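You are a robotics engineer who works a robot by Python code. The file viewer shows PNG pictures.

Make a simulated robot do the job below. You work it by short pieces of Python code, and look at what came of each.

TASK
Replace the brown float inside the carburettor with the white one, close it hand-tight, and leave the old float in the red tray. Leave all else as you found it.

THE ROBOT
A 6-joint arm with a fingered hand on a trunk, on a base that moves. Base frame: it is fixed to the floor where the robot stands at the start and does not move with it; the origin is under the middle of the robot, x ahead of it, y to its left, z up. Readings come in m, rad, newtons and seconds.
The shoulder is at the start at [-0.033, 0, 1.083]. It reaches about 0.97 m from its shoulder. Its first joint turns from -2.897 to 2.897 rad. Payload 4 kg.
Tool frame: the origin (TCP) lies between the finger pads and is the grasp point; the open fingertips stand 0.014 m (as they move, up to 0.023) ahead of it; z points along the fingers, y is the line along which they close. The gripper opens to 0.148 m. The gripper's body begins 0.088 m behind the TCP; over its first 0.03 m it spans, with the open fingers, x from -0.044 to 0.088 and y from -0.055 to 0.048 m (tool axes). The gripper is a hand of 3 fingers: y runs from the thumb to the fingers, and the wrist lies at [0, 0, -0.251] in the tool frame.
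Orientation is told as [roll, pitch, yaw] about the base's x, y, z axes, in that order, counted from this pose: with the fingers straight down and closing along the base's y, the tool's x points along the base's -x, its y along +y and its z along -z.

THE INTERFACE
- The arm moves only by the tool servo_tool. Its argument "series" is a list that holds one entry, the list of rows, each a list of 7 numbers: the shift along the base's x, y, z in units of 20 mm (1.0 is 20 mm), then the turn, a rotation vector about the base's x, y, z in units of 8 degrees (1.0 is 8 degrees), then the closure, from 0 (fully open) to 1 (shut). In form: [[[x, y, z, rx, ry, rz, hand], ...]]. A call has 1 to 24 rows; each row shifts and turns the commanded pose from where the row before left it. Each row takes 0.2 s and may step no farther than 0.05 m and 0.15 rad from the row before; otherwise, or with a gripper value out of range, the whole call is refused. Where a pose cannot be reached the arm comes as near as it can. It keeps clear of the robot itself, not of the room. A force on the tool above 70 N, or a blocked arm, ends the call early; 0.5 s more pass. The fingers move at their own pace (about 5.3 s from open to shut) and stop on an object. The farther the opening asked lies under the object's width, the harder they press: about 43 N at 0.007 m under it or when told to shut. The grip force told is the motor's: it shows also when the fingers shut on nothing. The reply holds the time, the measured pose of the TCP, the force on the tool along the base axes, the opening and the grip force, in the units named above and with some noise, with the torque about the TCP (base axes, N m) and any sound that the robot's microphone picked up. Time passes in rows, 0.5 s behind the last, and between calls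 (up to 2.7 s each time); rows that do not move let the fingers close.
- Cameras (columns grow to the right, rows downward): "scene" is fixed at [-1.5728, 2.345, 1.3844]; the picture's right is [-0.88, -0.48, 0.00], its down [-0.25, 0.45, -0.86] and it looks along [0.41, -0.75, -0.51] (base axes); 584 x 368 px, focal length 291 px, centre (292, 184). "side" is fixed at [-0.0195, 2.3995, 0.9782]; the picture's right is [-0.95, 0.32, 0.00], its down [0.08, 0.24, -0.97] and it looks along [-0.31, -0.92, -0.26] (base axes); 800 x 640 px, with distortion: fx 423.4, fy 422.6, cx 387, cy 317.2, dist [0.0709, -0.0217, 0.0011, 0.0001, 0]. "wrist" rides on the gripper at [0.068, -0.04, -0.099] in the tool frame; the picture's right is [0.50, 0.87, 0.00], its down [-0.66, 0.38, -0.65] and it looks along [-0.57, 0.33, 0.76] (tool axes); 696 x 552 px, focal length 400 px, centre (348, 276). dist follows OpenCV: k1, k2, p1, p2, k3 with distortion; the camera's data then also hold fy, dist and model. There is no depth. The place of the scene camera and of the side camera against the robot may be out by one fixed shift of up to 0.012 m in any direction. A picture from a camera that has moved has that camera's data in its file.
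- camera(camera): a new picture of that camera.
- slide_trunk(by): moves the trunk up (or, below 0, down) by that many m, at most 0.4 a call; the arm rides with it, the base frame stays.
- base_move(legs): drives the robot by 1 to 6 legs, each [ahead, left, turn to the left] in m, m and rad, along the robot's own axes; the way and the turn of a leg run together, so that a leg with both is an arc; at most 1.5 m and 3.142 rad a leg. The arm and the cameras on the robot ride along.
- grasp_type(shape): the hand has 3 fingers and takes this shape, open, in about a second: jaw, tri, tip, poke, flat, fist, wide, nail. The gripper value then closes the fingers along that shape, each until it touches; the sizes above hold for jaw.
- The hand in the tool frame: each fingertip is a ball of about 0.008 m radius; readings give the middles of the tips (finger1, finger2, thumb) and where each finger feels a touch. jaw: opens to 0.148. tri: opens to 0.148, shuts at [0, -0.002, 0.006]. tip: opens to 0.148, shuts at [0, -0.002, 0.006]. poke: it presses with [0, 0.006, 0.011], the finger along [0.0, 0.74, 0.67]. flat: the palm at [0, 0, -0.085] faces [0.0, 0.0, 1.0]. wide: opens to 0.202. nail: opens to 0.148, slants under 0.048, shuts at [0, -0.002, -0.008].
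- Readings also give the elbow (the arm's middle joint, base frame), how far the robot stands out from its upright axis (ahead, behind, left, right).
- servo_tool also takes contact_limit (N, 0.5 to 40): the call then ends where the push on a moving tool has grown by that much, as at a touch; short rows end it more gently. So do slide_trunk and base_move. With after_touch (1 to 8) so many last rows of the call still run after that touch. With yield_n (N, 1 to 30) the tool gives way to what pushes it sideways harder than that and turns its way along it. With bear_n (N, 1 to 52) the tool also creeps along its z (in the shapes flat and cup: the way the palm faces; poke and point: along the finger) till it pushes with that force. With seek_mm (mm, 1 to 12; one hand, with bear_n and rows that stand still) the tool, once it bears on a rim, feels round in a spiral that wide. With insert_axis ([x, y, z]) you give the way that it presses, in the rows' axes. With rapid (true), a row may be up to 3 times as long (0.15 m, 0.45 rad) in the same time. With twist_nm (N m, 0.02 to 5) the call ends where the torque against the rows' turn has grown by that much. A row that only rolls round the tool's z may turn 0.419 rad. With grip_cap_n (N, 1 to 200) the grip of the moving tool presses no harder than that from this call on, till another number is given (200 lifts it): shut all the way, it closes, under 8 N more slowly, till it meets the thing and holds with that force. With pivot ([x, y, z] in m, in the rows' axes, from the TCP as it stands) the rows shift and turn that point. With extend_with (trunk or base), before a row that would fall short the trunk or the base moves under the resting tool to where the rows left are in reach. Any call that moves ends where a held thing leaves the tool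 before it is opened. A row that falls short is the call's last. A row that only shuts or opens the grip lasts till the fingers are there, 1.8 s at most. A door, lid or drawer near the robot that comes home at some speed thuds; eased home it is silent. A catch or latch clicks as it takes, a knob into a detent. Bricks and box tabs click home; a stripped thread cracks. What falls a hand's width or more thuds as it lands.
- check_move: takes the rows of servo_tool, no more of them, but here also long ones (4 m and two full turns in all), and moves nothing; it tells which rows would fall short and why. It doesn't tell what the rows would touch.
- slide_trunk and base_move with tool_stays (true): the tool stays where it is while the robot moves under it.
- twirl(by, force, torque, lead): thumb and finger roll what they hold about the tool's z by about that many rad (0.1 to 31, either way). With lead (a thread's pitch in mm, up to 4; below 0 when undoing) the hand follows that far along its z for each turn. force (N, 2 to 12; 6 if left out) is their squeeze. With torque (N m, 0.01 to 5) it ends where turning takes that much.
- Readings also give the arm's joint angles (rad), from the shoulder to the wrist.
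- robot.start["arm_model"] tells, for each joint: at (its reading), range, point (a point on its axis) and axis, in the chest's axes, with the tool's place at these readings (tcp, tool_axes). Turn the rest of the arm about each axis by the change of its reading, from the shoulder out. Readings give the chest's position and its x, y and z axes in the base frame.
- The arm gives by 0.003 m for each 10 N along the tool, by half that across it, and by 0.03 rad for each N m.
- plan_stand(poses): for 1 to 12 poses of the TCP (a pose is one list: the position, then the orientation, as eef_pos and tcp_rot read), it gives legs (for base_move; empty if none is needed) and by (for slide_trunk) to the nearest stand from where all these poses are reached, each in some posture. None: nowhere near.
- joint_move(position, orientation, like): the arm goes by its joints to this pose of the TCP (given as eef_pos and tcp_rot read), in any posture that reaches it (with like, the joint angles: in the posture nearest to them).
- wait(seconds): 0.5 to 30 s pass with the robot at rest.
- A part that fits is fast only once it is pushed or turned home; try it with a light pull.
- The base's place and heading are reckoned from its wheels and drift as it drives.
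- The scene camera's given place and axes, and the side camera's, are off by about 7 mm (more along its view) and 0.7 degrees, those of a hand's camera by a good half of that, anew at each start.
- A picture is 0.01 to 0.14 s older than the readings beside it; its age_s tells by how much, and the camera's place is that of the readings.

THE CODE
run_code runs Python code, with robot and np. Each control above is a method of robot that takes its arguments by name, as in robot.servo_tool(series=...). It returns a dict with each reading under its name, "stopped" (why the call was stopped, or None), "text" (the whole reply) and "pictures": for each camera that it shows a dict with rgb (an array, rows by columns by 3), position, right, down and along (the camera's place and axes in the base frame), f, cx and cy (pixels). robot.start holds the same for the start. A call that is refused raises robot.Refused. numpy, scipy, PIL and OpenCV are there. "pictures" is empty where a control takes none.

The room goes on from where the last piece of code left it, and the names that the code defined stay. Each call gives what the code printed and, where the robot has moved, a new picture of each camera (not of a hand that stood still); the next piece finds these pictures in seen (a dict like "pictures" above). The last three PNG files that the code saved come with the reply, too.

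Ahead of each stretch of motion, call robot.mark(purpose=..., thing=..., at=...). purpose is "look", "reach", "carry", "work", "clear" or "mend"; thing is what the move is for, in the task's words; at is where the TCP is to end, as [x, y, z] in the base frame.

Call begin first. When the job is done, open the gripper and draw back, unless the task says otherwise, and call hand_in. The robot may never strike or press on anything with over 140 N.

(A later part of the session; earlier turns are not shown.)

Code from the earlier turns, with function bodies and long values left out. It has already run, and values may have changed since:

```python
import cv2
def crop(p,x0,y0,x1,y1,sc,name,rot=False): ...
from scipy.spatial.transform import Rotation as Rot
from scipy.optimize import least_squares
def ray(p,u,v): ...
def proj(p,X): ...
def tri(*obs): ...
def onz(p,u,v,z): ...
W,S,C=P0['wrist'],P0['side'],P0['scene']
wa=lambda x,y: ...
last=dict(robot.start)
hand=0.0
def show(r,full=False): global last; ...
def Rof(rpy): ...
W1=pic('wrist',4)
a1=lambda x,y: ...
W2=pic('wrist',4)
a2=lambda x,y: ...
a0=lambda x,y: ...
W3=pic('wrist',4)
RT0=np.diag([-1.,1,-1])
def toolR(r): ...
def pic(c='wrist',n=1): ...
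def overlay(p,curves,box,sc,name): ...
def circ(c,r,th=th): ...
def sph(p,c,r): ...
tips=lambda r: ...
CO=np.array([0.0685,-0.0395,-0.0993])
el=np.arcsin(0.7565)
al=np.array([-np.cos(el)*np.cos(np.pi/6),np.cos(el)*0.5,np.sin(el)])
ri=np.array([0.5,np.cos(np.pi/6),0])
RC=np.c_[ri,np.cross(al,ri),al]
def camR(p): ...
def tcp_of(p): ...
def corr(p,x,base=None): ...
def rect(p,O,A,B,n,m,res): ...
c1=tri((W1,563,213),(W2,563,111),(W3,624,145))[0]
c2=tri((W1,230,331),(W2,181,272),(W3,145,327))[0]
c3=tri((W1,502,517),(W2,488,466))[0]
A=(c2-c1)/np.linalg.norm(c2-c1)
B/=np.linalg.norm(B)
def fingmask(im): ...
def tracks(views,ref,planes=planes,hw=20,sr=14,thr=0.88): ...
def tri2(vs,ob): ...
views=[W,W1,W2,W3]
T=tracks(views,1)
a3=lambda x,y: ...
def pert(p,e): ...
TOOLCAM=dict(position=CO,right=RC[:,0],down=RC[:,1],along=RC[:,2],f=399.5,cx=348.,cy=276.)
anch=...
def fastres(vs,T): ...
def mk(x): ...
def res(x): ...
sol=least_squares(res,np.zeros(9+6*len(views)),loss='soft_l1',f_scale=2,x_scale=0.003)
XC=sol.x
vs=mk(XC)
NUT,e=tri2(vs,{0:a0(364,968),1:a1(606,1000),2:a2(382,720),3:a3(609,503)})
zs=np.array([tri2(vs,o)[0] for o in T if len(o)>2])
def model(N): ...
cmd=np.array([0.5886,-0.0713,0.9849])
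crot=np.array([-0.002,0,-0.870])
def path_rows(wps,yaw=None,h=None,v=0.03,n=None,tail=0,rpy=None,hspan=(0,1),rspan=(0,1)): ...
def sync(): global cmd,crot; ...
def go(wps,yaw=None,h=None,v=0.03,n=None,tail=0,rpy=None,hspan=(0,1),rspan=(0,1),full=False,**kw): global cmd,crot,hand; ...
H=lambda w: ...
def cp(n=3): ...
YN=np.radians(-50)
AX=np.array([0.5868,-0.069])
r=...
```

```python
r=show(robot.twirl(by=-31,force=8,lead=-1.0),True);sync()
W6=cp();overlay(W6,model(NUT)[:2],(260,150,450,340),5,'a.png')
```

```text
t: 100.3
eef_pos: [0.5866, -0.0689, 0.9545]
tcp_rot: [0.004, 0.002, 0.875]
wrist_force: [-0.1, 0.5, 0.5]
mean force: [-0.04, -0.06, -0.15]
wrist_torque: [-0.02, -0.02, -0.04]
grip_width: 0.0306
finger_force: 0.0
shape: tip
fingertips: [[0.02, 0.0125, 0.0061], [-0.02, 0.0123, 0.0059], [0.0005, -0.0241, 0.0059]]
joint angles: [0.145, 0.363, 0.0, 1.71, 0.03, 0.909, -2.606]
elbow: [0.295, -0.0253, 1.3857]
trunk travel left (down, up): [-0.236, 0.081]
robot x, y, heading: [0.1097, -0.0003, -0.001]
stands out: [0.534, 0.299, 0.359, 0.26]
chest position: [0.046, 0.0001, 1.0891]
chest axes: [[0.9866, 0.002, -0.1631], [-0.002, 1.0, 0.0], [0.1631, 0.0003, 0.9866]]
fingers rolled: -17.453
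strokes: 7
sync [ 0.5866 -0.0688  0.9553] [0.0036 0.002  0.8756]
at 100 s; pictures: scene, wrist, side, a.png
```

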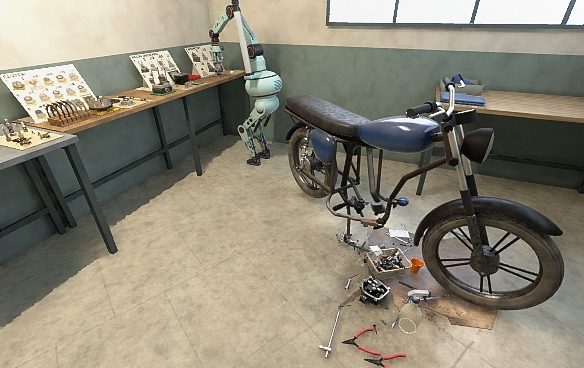

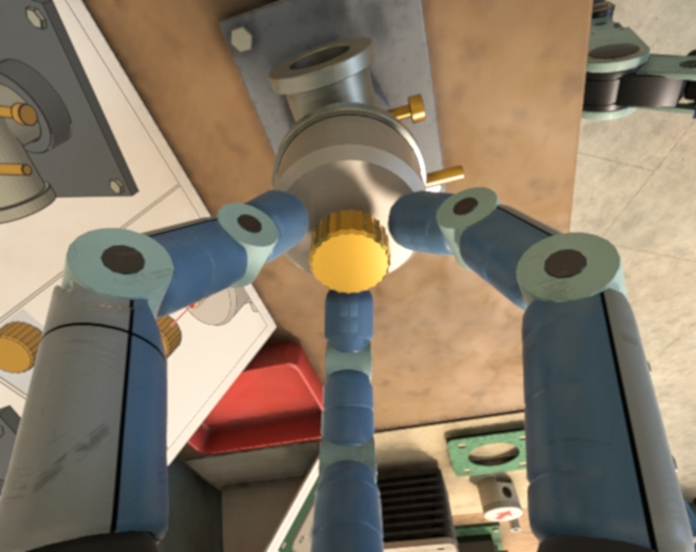

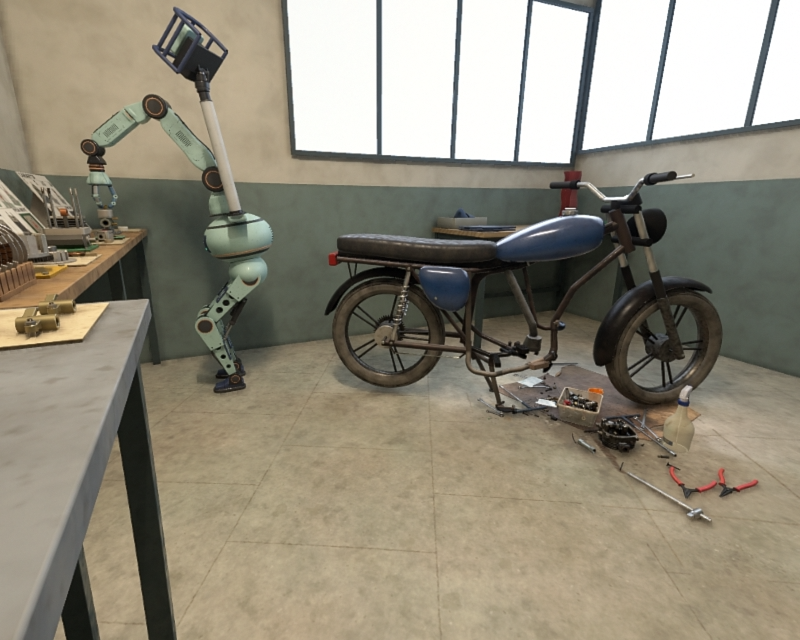

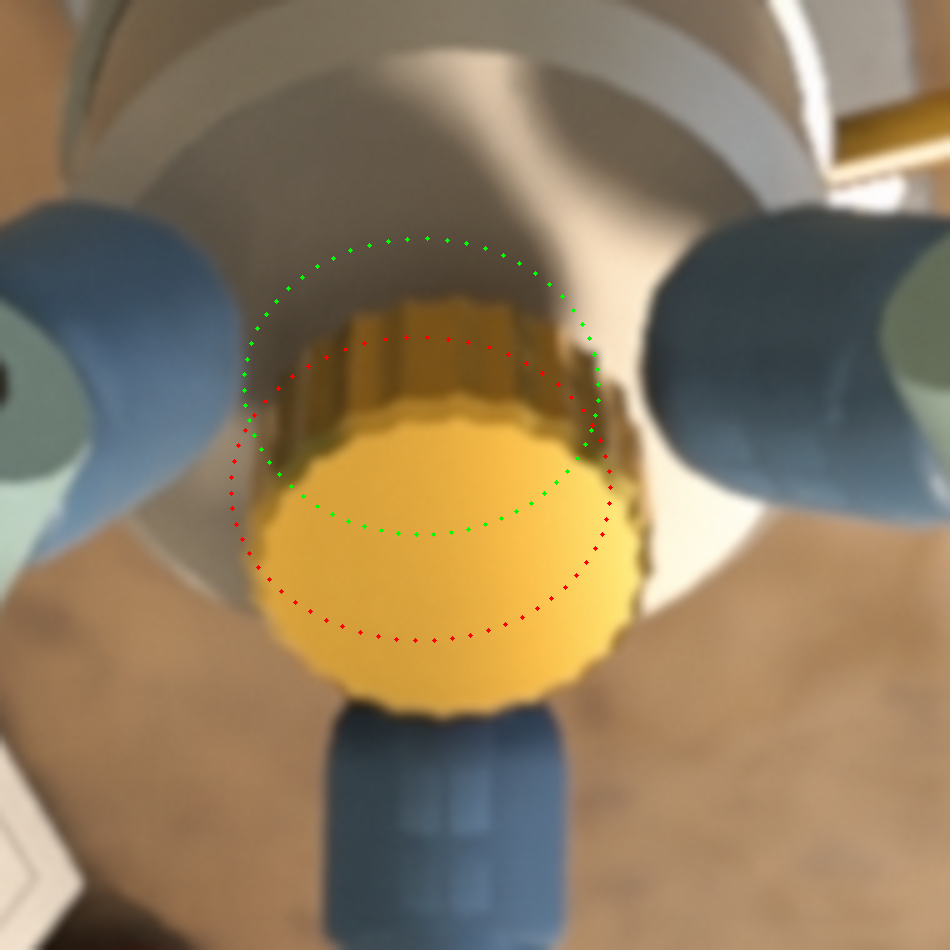

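```python
W6raw=pic('wrist',3)
r=show(robot.twirl(by=-31,force=8,lead=-1.0),True);sync()
W7raw=pic('wrist',3);W7=corr(W7raw,XC);overlay(W7,model(NUT)[:2],(260,150,450,340),5,'a.png')
```

```text
t: 125.9
eef_pos: [0.5878, -0.0679, 0.9601]
tcp_rot: [0.005, -0.002, 0.88]
wrist_force: [0.4, -0.2, -1.0]
wrist_torque: [0.02, 0.03, -0.04]
grip_width: 0.02
finger_force: 5.4
shape: tip
fingertips: [[0.017, 0.0089, 0.0061], [-0.0151, 0.01, 0.0066], [0.0004, -0.018, 0.0064]]
touch: [[0.0117, 0.0055, 0.0058], [-0.0113, 0.0069, 0.0056], [0.0003, -0.0119, 0.0066]]
joint angles: [0.145, 0.356, 0.0, 1.703, 0.033, 0.922, -2.611]
elbow: [0.2941, -0.0225, 1.388]
trunk travel left (down, up): [-0.236, 0.081]
robot x, y, heading: [0.1097, -0.0003, -0.001]
stands out: [0.532, 0.299, 0.359, 0.26]
chest position: [0.0461, 0.0001, 1.0891]
chest axes: [[0.9866, 0.002, -0.1631], [-0.002, 1.0, 0.0], [0.1631, 0.0003, 0.9866]]
fingers rolled: -6.283
strokes: 3
stopped: it has come off its thread and is still held
sync [ 0.5877 -0.0689  0.9596] [ 0.0037 -0.0012  0.8808]
at 126 s; pictures: scene, wrist, side, a.png
```

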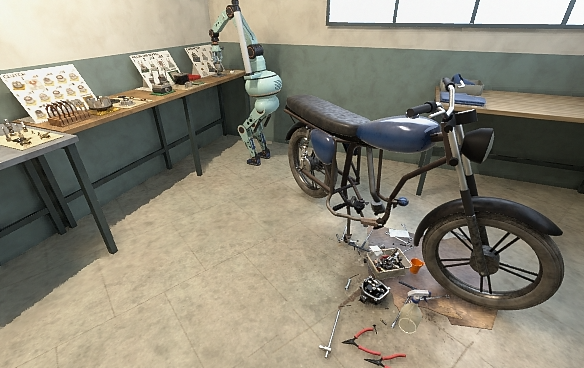

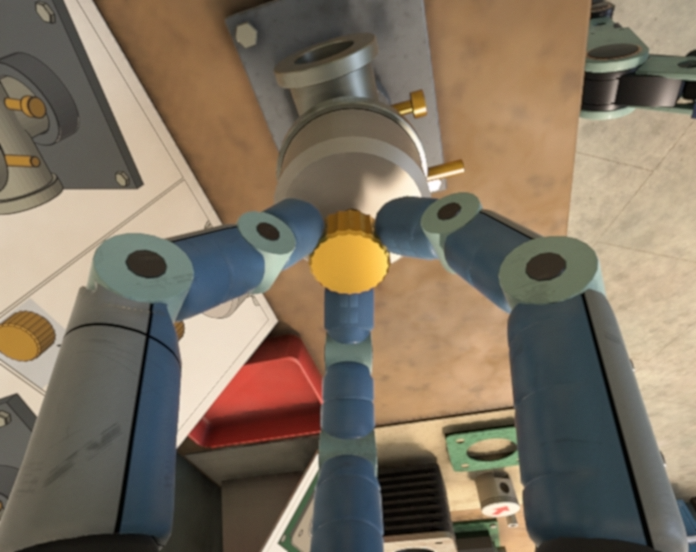

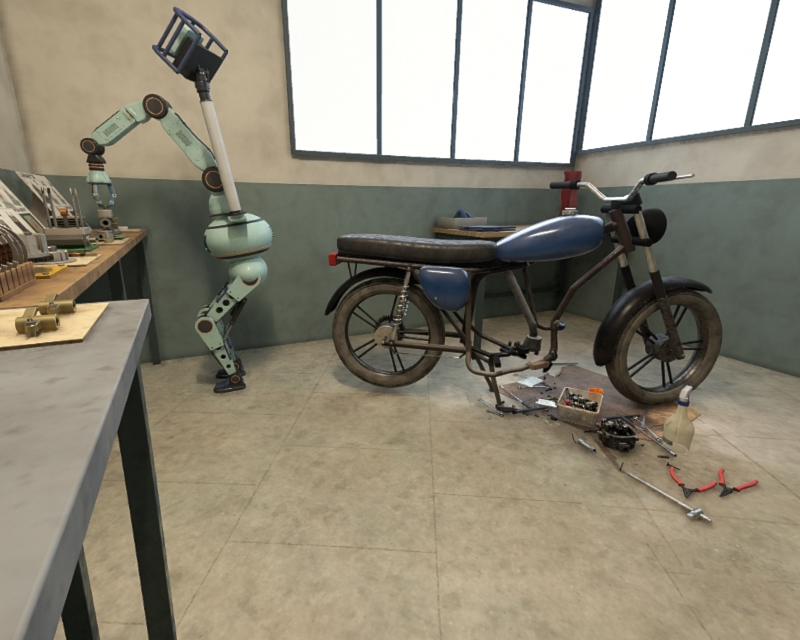

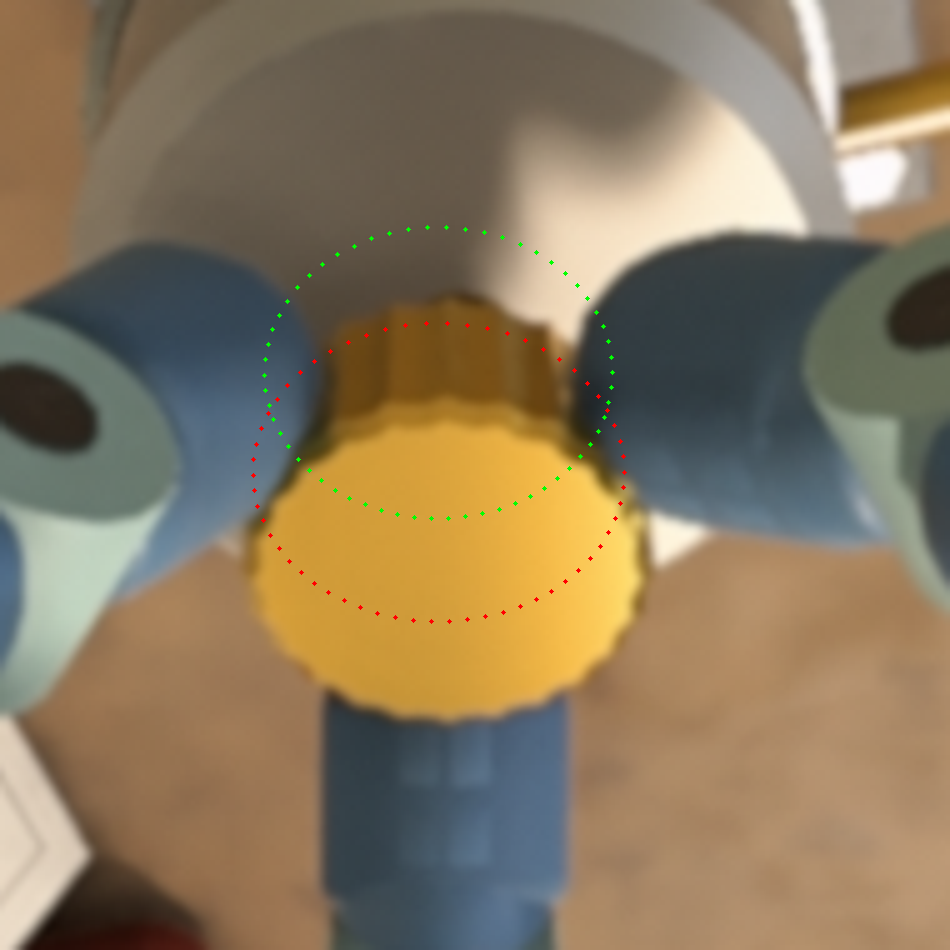

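```python
Y0=np.radians(-24);NP=np.array([0.555,0.06])
hand=1.0
robot.mark(purpose='carry',thing='brass nut',at=[*NP,0.837])
r=go([cmd[0],cmd[1],0.985],v=0.01,grip_cap_n=8)
W8raw=pic('wrist',2)
if r['grip_width']>0.015 and not r['stopped']:
    r=go([[0.585,-0.06,0.995],[0.575,-0.02,0.995],[0.562,0.03,0.975],[0.556,0.055,0.93],[*NP,0.88],[*NP,0.848]],yaw=Y0,full=True)
W9raw=pic('wrist',2)
crop(W8raw,230,100,470,340,4,'a.png')
```

```text
{'stopped': None, 'eef_pos': [0.5882, -0.0689, 0.9869], 'tcp_rot': [0.005, -0.002, 0.88], 'wrist_force': [0.3, -0.7, -0.9], 'wrist_torque': [0.04, 0.01, -0.02], 'grip_width': 0.02, 'finger_force': 5.6}
 err [ 0.0005 -0.      0.0019]
t: 130.1
eef_pos: [0.555, 0.0596, 0.846]
tcp_rot: [0.0, 0.004, -0.421]
wrist_force: [-0.5, -0.2, -0.2]
wrist_torque: [0.0, -0.01, 0.0]
grip_width: 0.0199
finger_force: 7.7
shape: tip
fingertips: [[0.0157, 0.009, 0.0049], [-0.0167, 0.0085, 0.0061], [0.0004, -0.018, 0.0064]]
touch: [[0.0108, 0.0059, 0.0063], [-0.0112, 0.0068, 0.0061], [-0.0004, -0.0117, 0.0056]]
joint angles: [-0.124, 0.482, 0.0, 1.892, -0.031, 0.611, -1.0]
elbow: [0.3304, 0.0272, 1.3609]
joints allow a turn about the tool's z of: [4.014, -1.92]
trunk travel left (down, up): [-0.236, 0.081]
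robot x, y, heading: [0.1097, -0.0003, -0.001]
stands out: [0.506, 0.299, 0.359, 0.26]
chest position: [0.0461, 0.0001, 1.0891]
chest axes: [[0.9866, 0.002, -0.1631], [-0.002, 1.0, 0.0], [0.1631, 0.0003, 0.9866]]
 err [ 0.     -0.0004 -0.002 ]
at 130 s; pictures: scene, wrist, side, a.png
```

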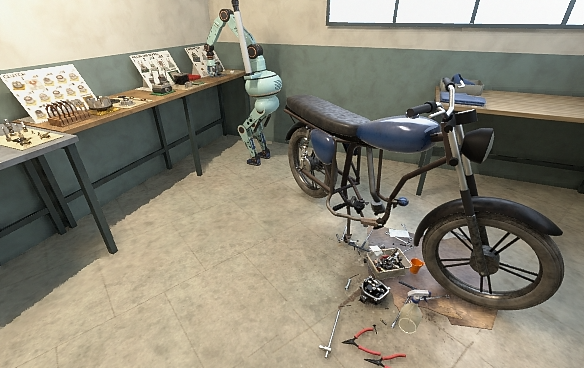

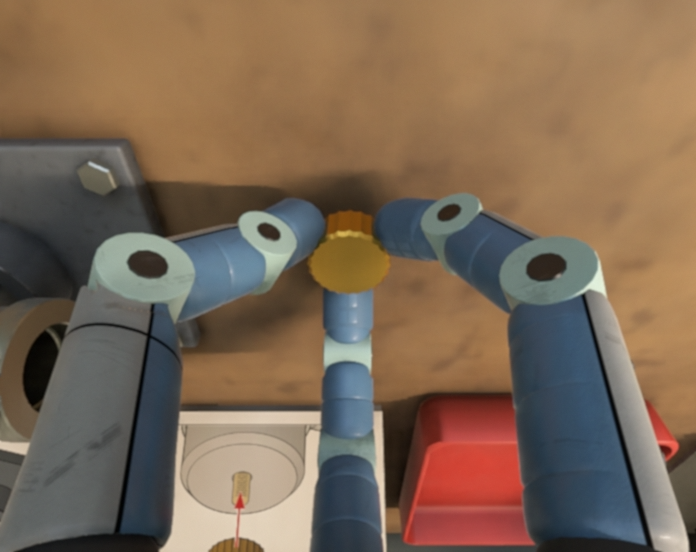

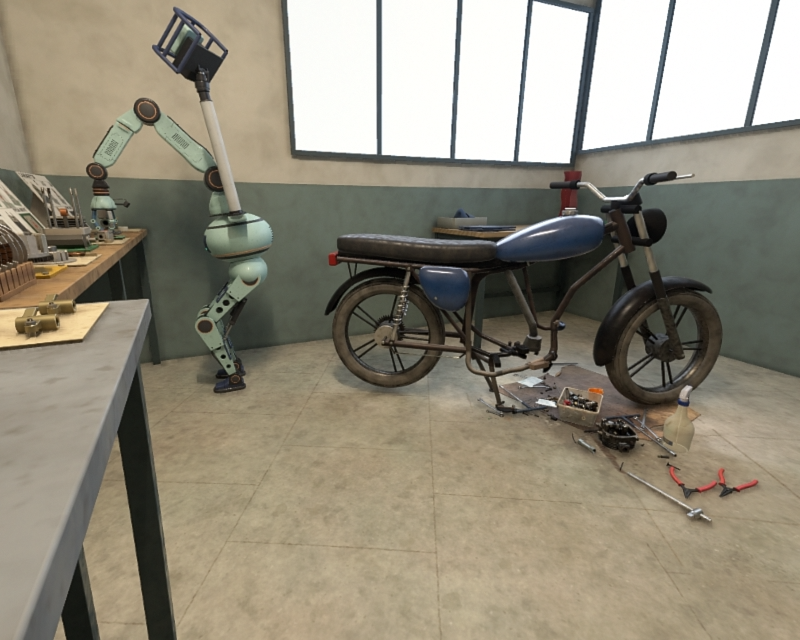

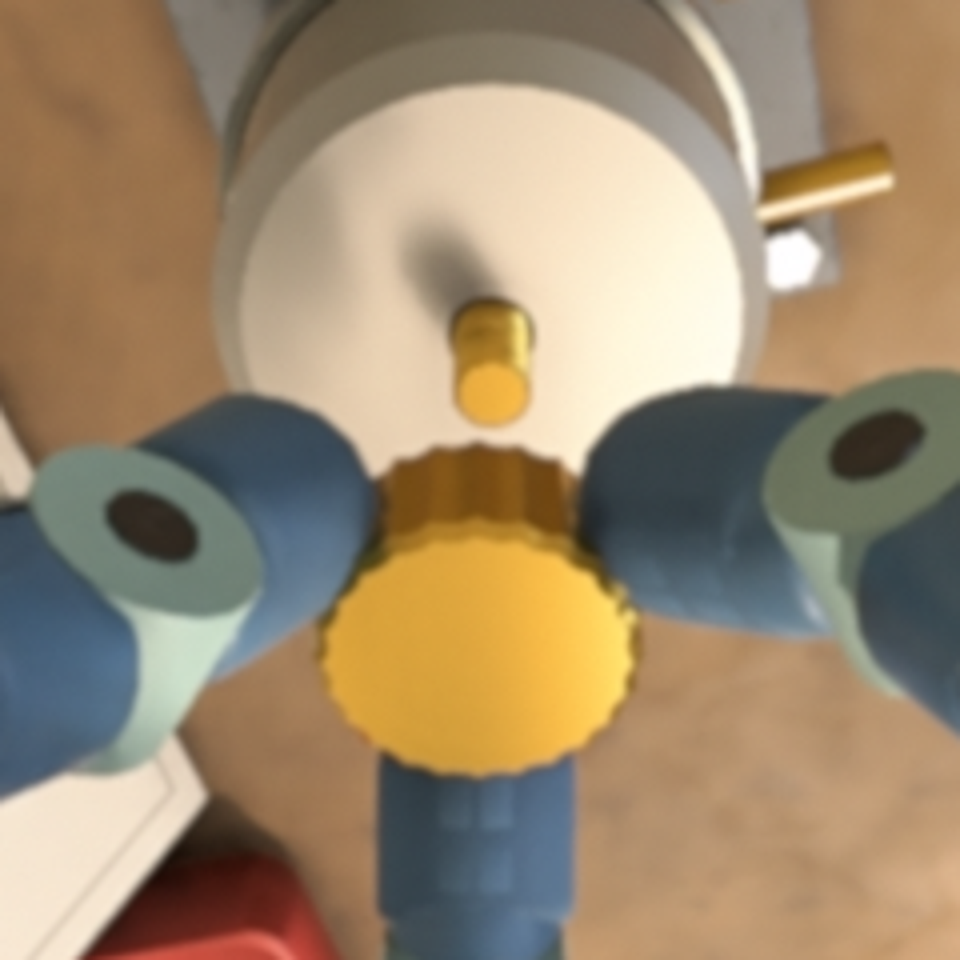

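```python
r=go([*NP,0.830],n=12,contact_limit=2.5,full=True)
ZN=cmd[2]
```

```text
t: 132.5
eef_pos: [0.5554, 0.0589, 0.8356]
tcp_rot: [0.0, 0.005, -0.418]
wrist_force: [-0.8, -0.8, 0.4]
wrist_torque: [-0.03, -0.01, 0.03]
grip_width: 0.0192
finger_force: 5.8
shape: tip
fingertips: [[0.0171, 0.0085, 0.0059], [-0.0145, 0.0098, 0.006], [0.0004, -0.018, 0.0064]]
touch: [[0.0123, 0.006, 0.0061], [-0.0097, 0.0076, 0.006], [-0.0003, -0.0148, 0.0072]]
joint angles: [-0.122, 0.506, 0.0, 1.892, -0.033, 0.586, -1.002]
elbow: [0.3388, 0.0266, 1.3548]
joints allow a turn about the tool's z of: [4.014, -1.92]
trunk travel left (down, up): [-0.236, 0.081]
robot x, y, heading: [0.1097, -0.0003, -0.001]
stands out: [0.506, 0.299, 0.359, 0.26]
chest position: [0.046, 0.0001, 1.0891]
chest axes: [[0.9866, 0.002, -0.163], [-0.002, 1.0, 0.0], [0.163, 0.0003, 0.9866]]
stopped in row 9: the force on the tool changed by as much as was asked; the commanded pose now lies on the row's line, as far along as the tool got
sync [0.5556 0.0589 0.8359] [-0.001   0.0052 -0.4188]
at 132 s; pictures: scene, wrist, side
```

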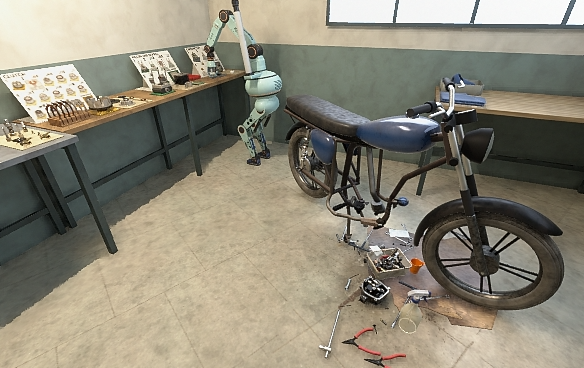

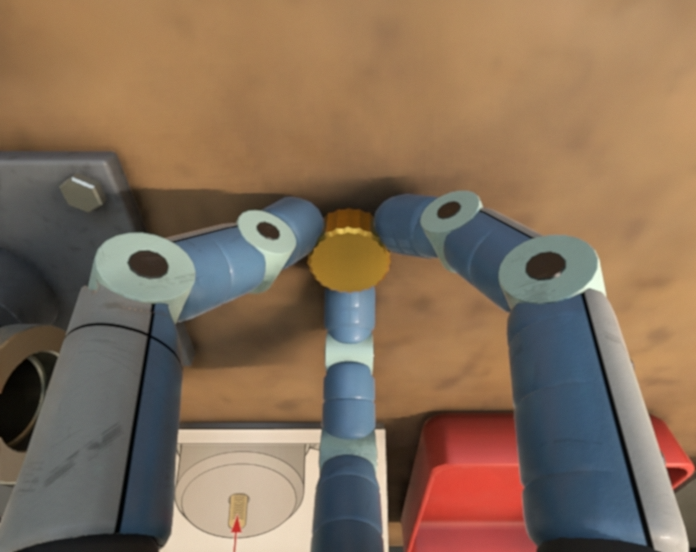

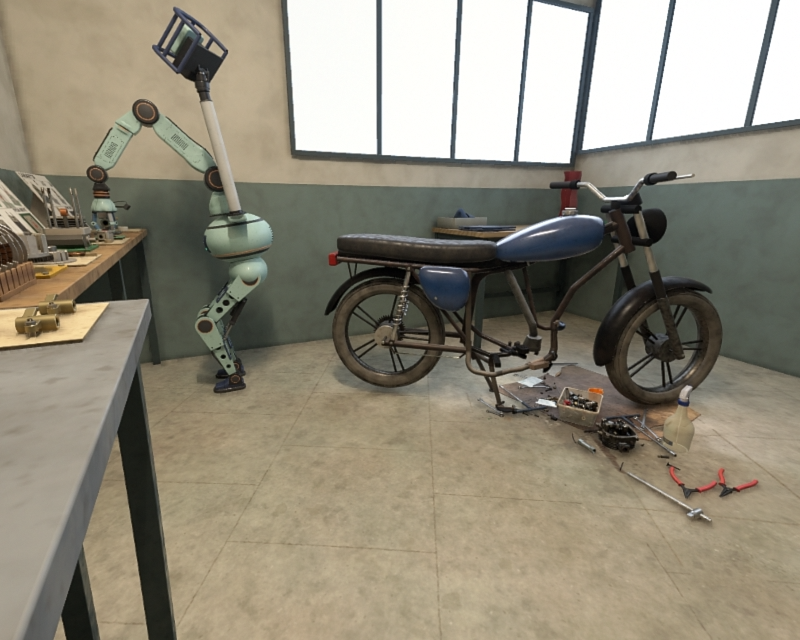

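```python
def grip(h,n=1,full=False,**kw):
    global hand
    hand=h;return show(robot.servo_tool(series=[[[0,0,0,0,0,0,float(h)]]*n],**kw),full)
cmd[:2]=NP+[0.0002,-0.0004];crot=np.array([0,0.002,Y0])
robot.mark(purpose='clear',thing='brass nut',at=[*NP,0.88])
grip(H(0.04))
WNraw=pic('wrist',2)
robot.mark(purpose='reach',thing='float bowl of the carburettor',at=[*AX,0.928])
r=go([[*NP,0.88],[0.557,0.055,0.94],[0.565,0.025,0.98],[0.58,-0.04,0.99],[*AX,0.975]],yaw=Y0,h=H(0.08),hspan=(0.3,0.9),full=True)
W10raw=pic('wrist',3);W10=corr(W10raw,XC)
def bowl(a,zt=0.9365): return [circ([*a,zt],0.026),circ([*a,zt-0.005],0.0295),circ([*a,zt],0.0045),circ([*a,zt-0.031],0.0295),circ([*a,zt+0.011],0.004)]
overlay(W10,bowl(AX),(260,60,450,250),6,'a.png')
crop(WNraw,230,150,470,340,4,'b.png')
```

```text
{'stopped': None, 'eef_pos': [0.5554, 0.059, 0.8354], 'tcp_rot': [0.0, 0.005, -0.418], 'wrist_force': [0.8, 0.4, -0.5], 'wrist_torque': [0.0, 0.0, -0.01], 'grip_width': 0.0398, 'finger_force': 0.1}
t: 136.5
eef_pos: [0.5869, -0.0688, 0.9758]
tcp_rot: [0.0, -0.001, -0.419]
wrist_force: [0.3, 0.0, 0.7]
wrist_torque: [0.02, -0.01, -0.02]
grip_width: 0.0793
finger_force: 0.1
shape: tip
fingertips: [[0.0401, 0.0235, 0.0064], [-0.042, 0.0239, 0.0061], [0.0007, -0.0477, 0.0059]]
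joint angles: [0.143, 0.333, 0.0, 1.695, 0.026, 0.951, -1.306]
elbow: [0.2886, -0.0237, 1.3948]
joints allow a turn about the tool's z of: [4.189, -1.571]
trunk travel left (down, up): [-0.236, 0.081]
robot x, y, heading: [0.1097, -0.0003, -0.001]
stands out: [0.556, 0.299, 0.359, 0.26]
chest position: [0.0461, 0.0001, 1.0891]
chest axes: [[0.9866, 0.002, -0.1631], [-0.0021, 1.0, 0.0], [0.1631, 0.0003, 0.9866]]
 err [0.0001 0.0002 0.0008]
at 137 s; pictures: scene, wrist, side, a.png, b.png
```

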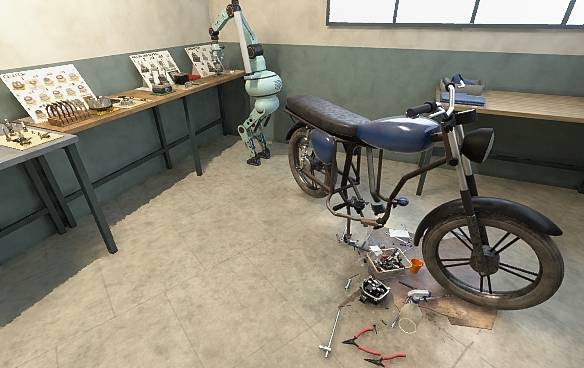

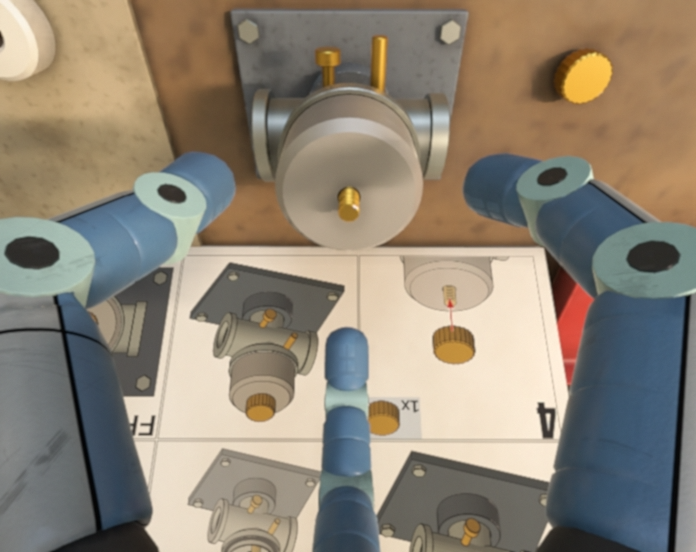

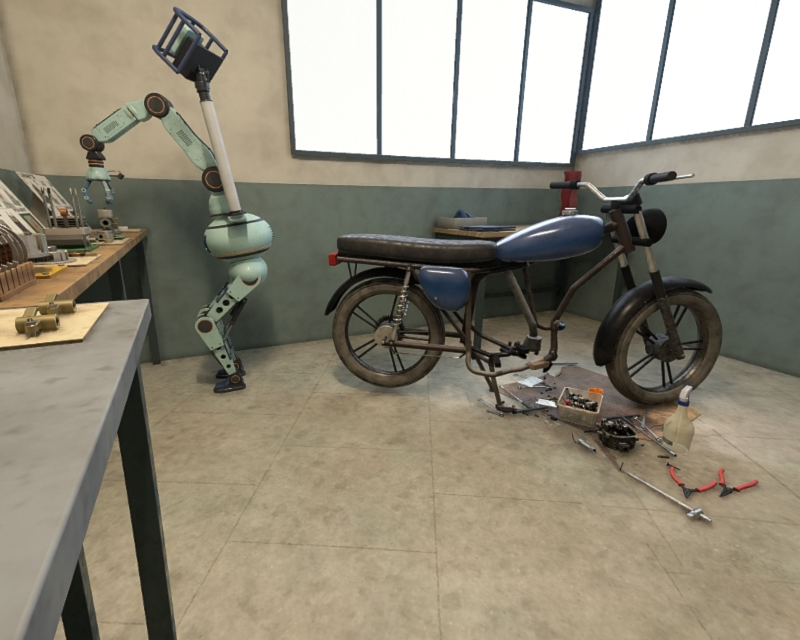

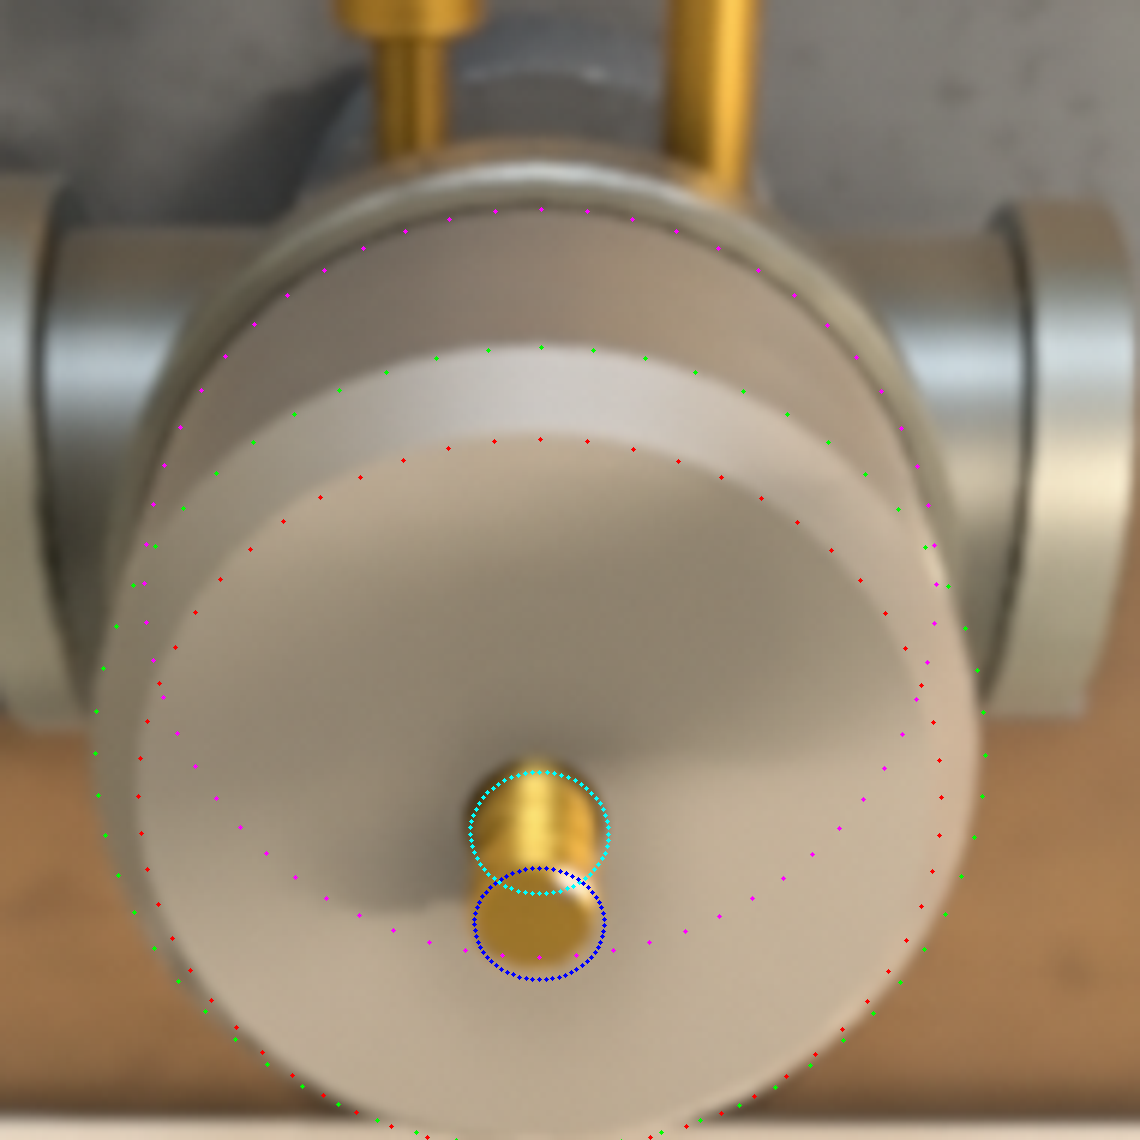

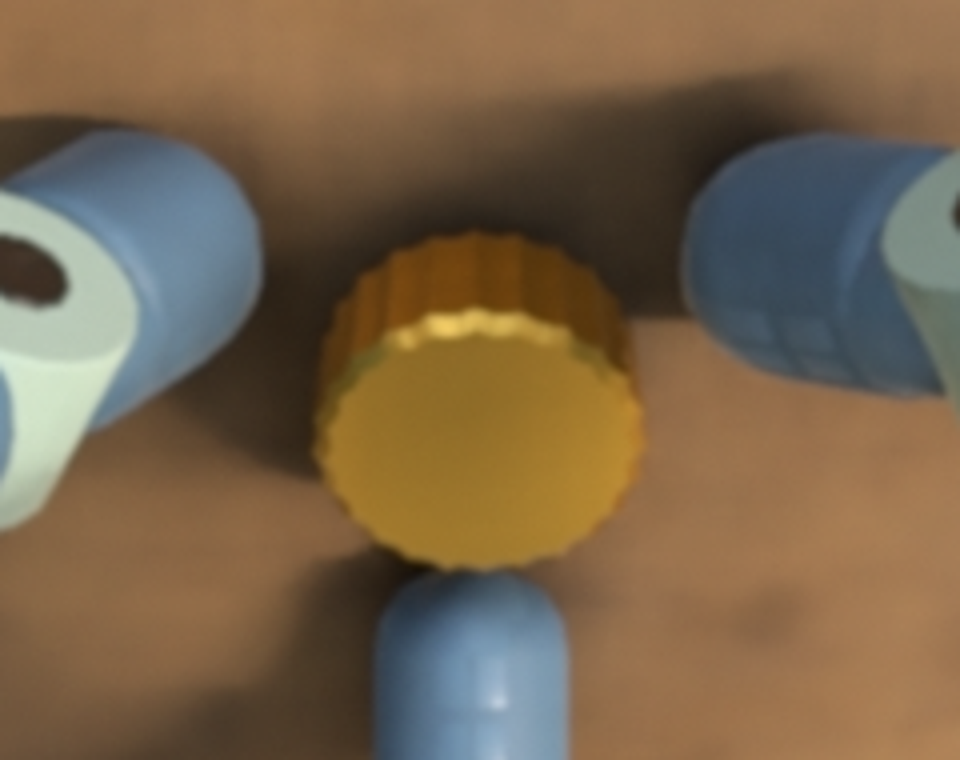

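```python
r=go([*AX,0.928],yaw=Y0,h=H(0.072),v=0.012)
r=grip(1.0,2,full=True,grip_cap_n=12)
WB0raw=pic('wrist',3);print(tcp_of(WB0raw))
if 0.045<r['grip_width']<0.065:
    robot.mark(purpose='carry',thing='float bowl of the carburettor',at=[0.55,0.155,0.85])
    r=go([*AX,0.992],yaw=Y0,v=0.008,contact_limit=10,tail=3,full=True)
WB1raw=pic('wrist',3)
S4=pic('side',6);crop(S4,70,170,140,240,14,'b.png');crop(WB0raw,180,120,520,400,3,'a.png')
```

```text
{'stopped': None, 'eef_pos': [0.5867, -0.0692, 0.9273], 'tcp_rot': [-0.002, -0.001, -0.419], 'wrist_force': [0.3, -0.2, -0.7], 'wrist_torque': [-0.03, -0.01, 0.01], 'grip_width': 0.0714, 'finger_force': 0.0}
 err [-0.0001 -0.0002 -0.0007]
t: 139.4
eef_pos: [0.5865, -0.0692, 0.9275]
tcp_rot: [-0.002, -0.001, -0.419]
wrist_force: [-0.1, -0.6, 0.0]
mean force: [0.18, -0.11, 0.08]
wrist_torque: [-0.01, -0.02, -0.02]
grip_width: 0.0549
finger_force: 12.3
shape: tip
fingertips: [[0.0301, 0.0169, 0.0058], [-0.0299, 0.017, 0.0048], [0.0002, -0.0347, 0.0066]]
touch: [[0.0268, 0.0147, 0.0067], [-0.0243, 0.0151, 0.005], [0.0003, -0.0302, 0.0056]]
joint angles: [0.14, 0.4, 0.0, 1.737, 0.026, 0.841, -1.306]
elbow: [0.3089, -0.0267, 1.3832]
joints allow a turn about the tool's z of: [4.189, -1.571]
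trunk travel left (down, up): [-0.236, 0.081]
robot x, y, heading: [0.1097, -0.0003, -0.001]
stands out: [0.549, 0.299, 0.359, 0.26]
chest position: [0.0461, 0.0001, 1.0891]
chest axes: [[0.9866, 0.002, -0.1631], [-0.002, 1.0, 0.0], [0.1631, 0.0003, 0.9866]]
(array([ 0.588 , -0.0697,  0.9283]), array([-0.0037, -0.001 , -0.4195]))
t: 143.0
eef_pos: [0.5864, -0.0695, 0.9915]
tcp_rot: [-0.002, -0.001, -0.419]
wrist_force: [-0.6, -0.2, -0.2]
mean force: [-0.22, 0.34, -0.25]
wrist_torque: [0.0, 0.0, 0.01]
grip_width: 0.0549
finger_force: 12.4
shape: tip
fingertips: [[0.0301, 0.0169, 0.0058], [-0.0299, 0.017, 0.0048], [0.0002, -0.0347, 0.0066]]
touch: [[0.0262, 0.0146, 0.0063], [-0.025, 0.0148, 0.0052], [0.0003, -0.0302, 0.0061]]
joint angles: [0.143, 0.311, 0.0, 1.677, 0.023, 0.99, -1.304]
elbow: [0.2808, -0.0216, 1.4]
joints allow a turn about the tool's z of: [4.189, -1.571]
trunk travel left (down, up): [-0.236, 0.081]
robot x, y, heading: [0.1097, -0.0003, -0.001]
stands out: [0.549, 0.299, 0.359, 0.26]
chest position: [0.0461, 0.0001, 1.0891]
chest axes: [[0.9866, 0.002, -0.1631], [-0.002, 1.0, 0.0], [0.1631, 0.0003, 0.9866]]
 err [-0.0004 -0.0005 -0.0005]
at 143 s; pictures: scene, wrist, side, b.png, a.png
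```

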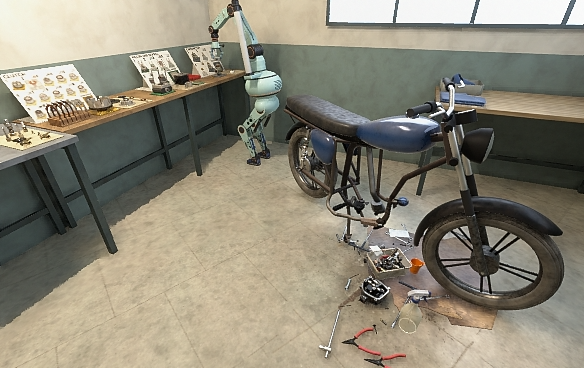

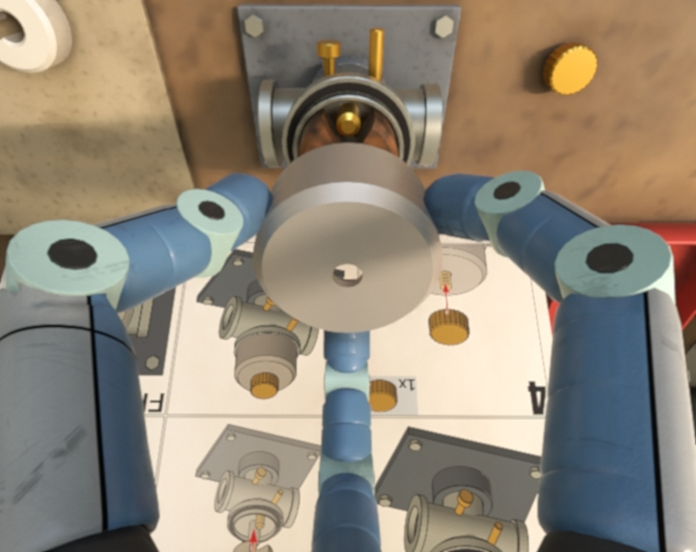

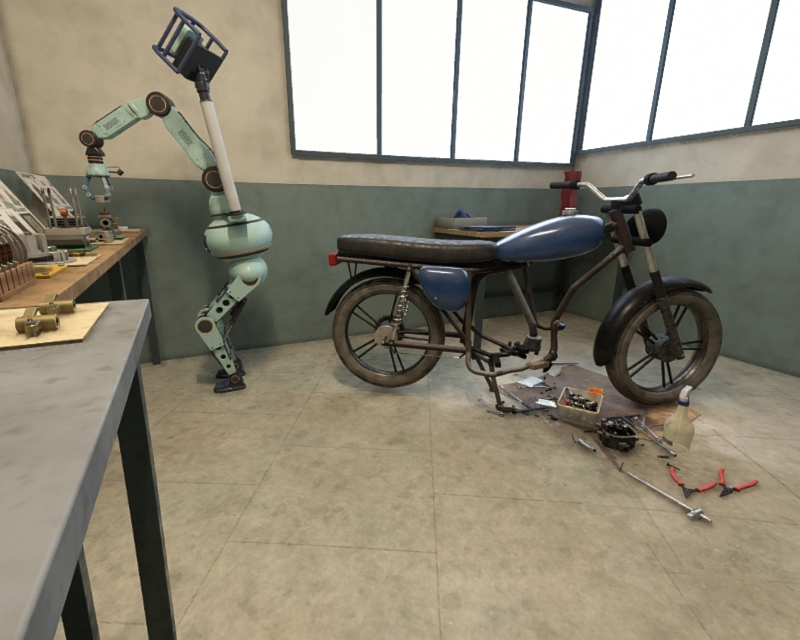

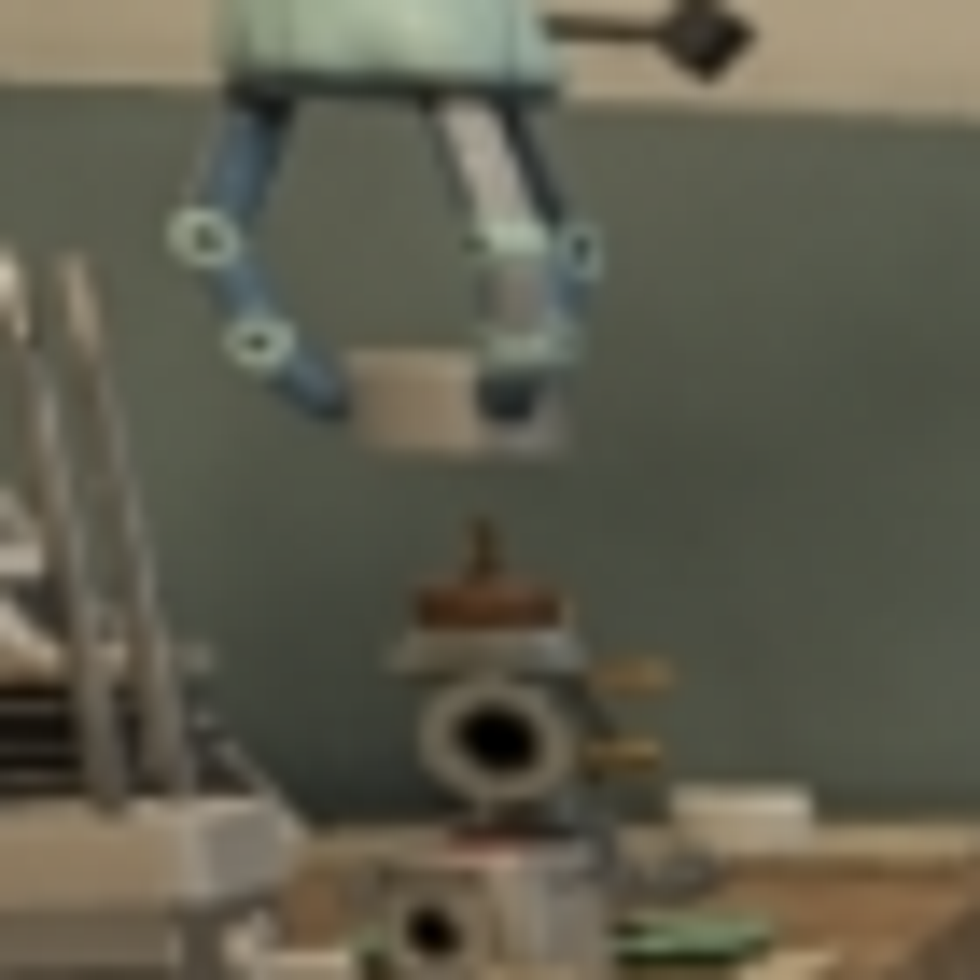

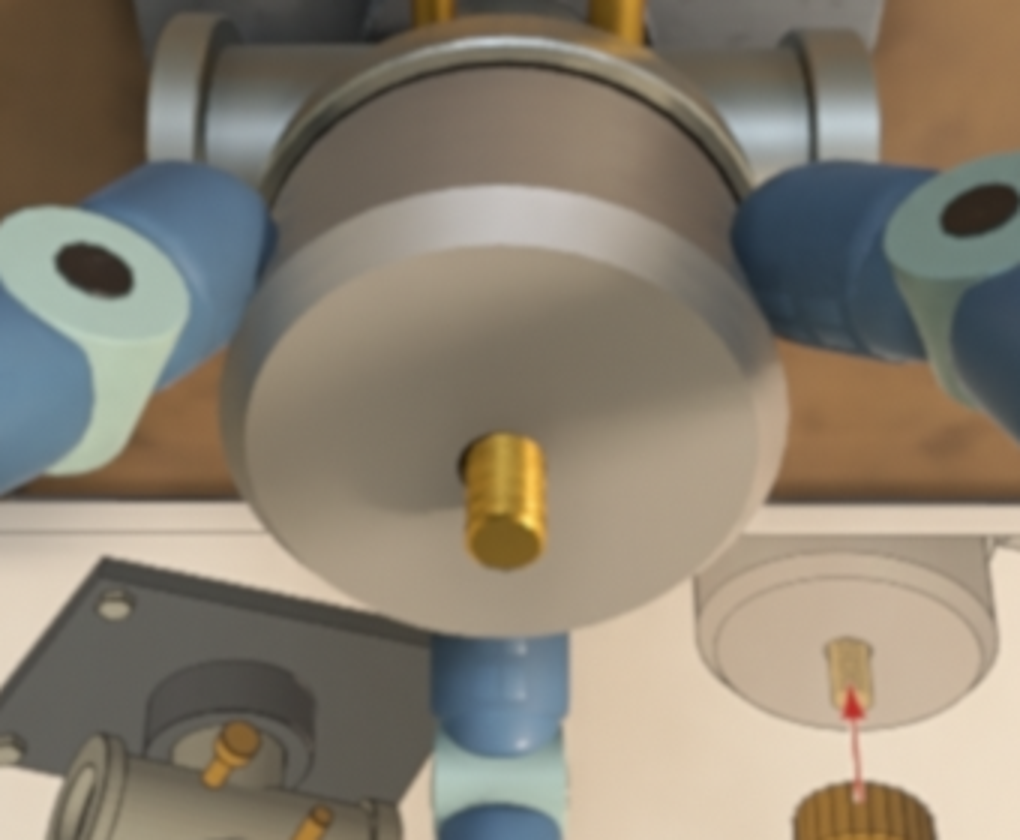

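```python
BP=np.array([0.55,0.15])
r=go([[0.582,-0.03,0.995],[0.568,0.06,0.98],[0.555,0.13,0.93],[*BP,0.885],[*BP,0.856]],yaw=Y0)
r=go([*BP,0.838],n=12,contact_limit=3,full=True)
ZB=cmd[2]
```

```text
{'stopped': None, 'eef_pos': [0.5491, 0.15, 0.8558], 'tcp_rot': [-0.002, -0.001, -0.419], 'wrist_force': [0.2, -0.3, -0.4], 'wrist_torque': [0.02, 0.0, 0.01], 'grip_width': 0.0543, 'finger_force': 11.8}
 err [-0.0009  0.     -0.0002]
t: 148.8
eef_pos: [0.5503, 0.15, 0.8443]
tcp_rot: [-0.002, -0.003, -0.419]
wrist_force: [-0.6, -0.1, 1.0]
wrist_torque: [-0.06, 0.01, -0.02]
grip_width: 0.0546
finger_force: 12.2
shape: tip
fingertips: [[0.03, 0.0173, 0.0064], [-0.0301, 0.0174, 0.0051], [0.0002, -0.0347, 0.0066]]
touch: [[0.0254, 0.0151, 0.0057], [-0.0254, 0.015, 0.0061], [0.0004, -0.0299, 0.0047]]
joint angles: [-0.314, 0.518, 0.0, 1.841, -0.094, 0.627, -0.763]
elbow: [0.331, 0.0673, 1.3523]
joints allow a turn about the tool's z of: [3.665, -2.094]
trunk travel left (down, up): [-0.236, 0.081]
robot x, y, heading: [0.1097, -0.0003, -0.001]
stands out: [0.512, 0.299, 0.359, 0.26]
chest position: [0.046, 0.0001, 1.0891]
chest axes: [[0.9866, 0.002, -0.163], [-0.002, 1.0, 0.0], [0.163, 0.0003, 0.9866]]
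stopped in row 10: the force on the tool changed by as much as was asked; the commanded pose now lies on the row's line, as far along as the tool got
sync [0.5499 0.1506 0.844 ] [-0.0024 -0.002  -0.4189]
at 149 s; pictures: scene, wrist, side
```

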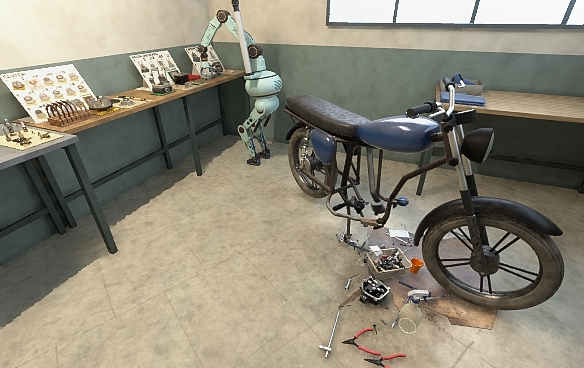

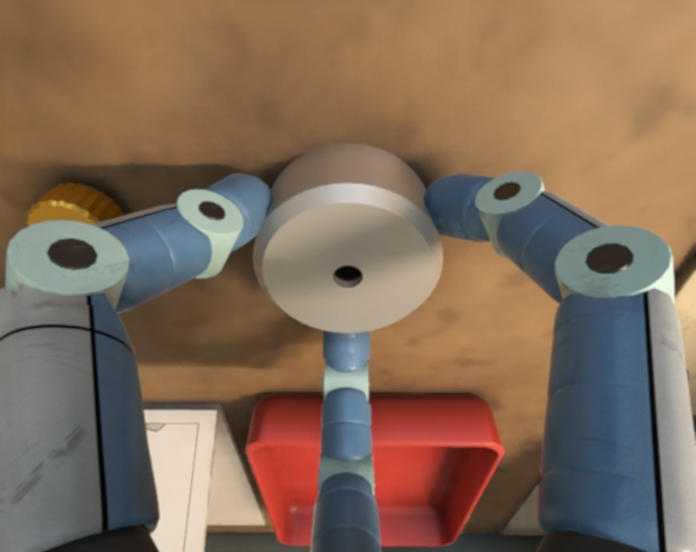

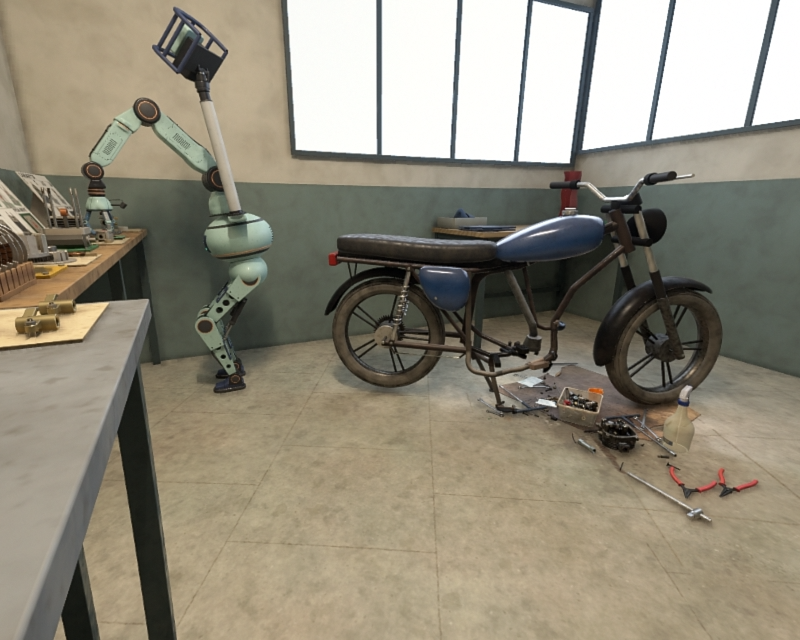

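```python
cmd[:2]=BP;crot=np.array([-0.002,-0.001,Y0])
robot.mark(purpose='clear',thing='float bowl of the carburettor',at=[*BP,0.89])
grip(H(0.072))
WB2raw=pic('wrist',2)
robot.mark(purpose='reach',thing='brown float',at=[*AX,0.925])
r=go([[*BP,0.89],[0.553,0.135,0.94],[0.565,0.07,0.98],[0.58,-0.03,0.987],[*AX,0.972]],yaw=Y0,h=H(0.066),hspan=(0.3,0.9),full=True)
W11raw=pic('wrist',3);W11=corr(W11raw,XC)
def flo(a,zt=0.926): return [circ([*a,zt],0.022),circ([*a,zt],0.0075),circ([*a,zt-0.016],0.022)]
overlay(W11,flo(AX),(260,60,450,250),6,'a.png')
crop(W11,260,60,450,250,6,'b.png')
```

```text
{'stopped': None, 'eef_pos': [0.5503, 0.15, 0.844], 'tcp_rot': [-0.002, -0.001, -0.419], 'wrist_force': [-0.9, -0.5, -0.4], 'wrist_torque': [-0.01, 0.02, -0.01], 'grip_width': 0.0718, 'finger_force': 0.1}
t: 153.2
eef_pos: [0.5861, -0.0683, 0.9723]
tcp_rot: [0.001, -0.001, -0.419]
wrist_force: [-1.4, -1.0, -0.4]
wrist_torque: [0.0, 0.01, 0.0]
grip_width: 0.0667
finger_force: 0.1
shape: tip
fingertips: [[0.0365, 0.0217, 0.0064], [-0.0348, 0.0194, 0.0067], [0.0003, -0.0416, 0.0057]]
joint angles: [0.145, 0.337, 0.0, 1.698, 0.031, 0.942, -1.311]
elbow: [0.2903, -0.0246, 1.3935]
joints allow a turn about the tool's z of: [4.189, -1.571]
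trunk travel left (down, up): [-0.236, 0.081]
robot x, y, heading: [0.1097, -0.0003, -0.001]
stands out: [0.553, 0.299, 0.359, 0.26]
chest position: [0.0461, 0.0001, 1.0891]
chest axes: [[0.9866, 0.002, -0.1631], [-0.002, 1.0, 0.0], [0.1631, 0.0003, 0.9866]]
 err [-0.0007  0.0007  0.0003]
at 153 s; pictures: scene, wrist, side, a.png, b.png
```

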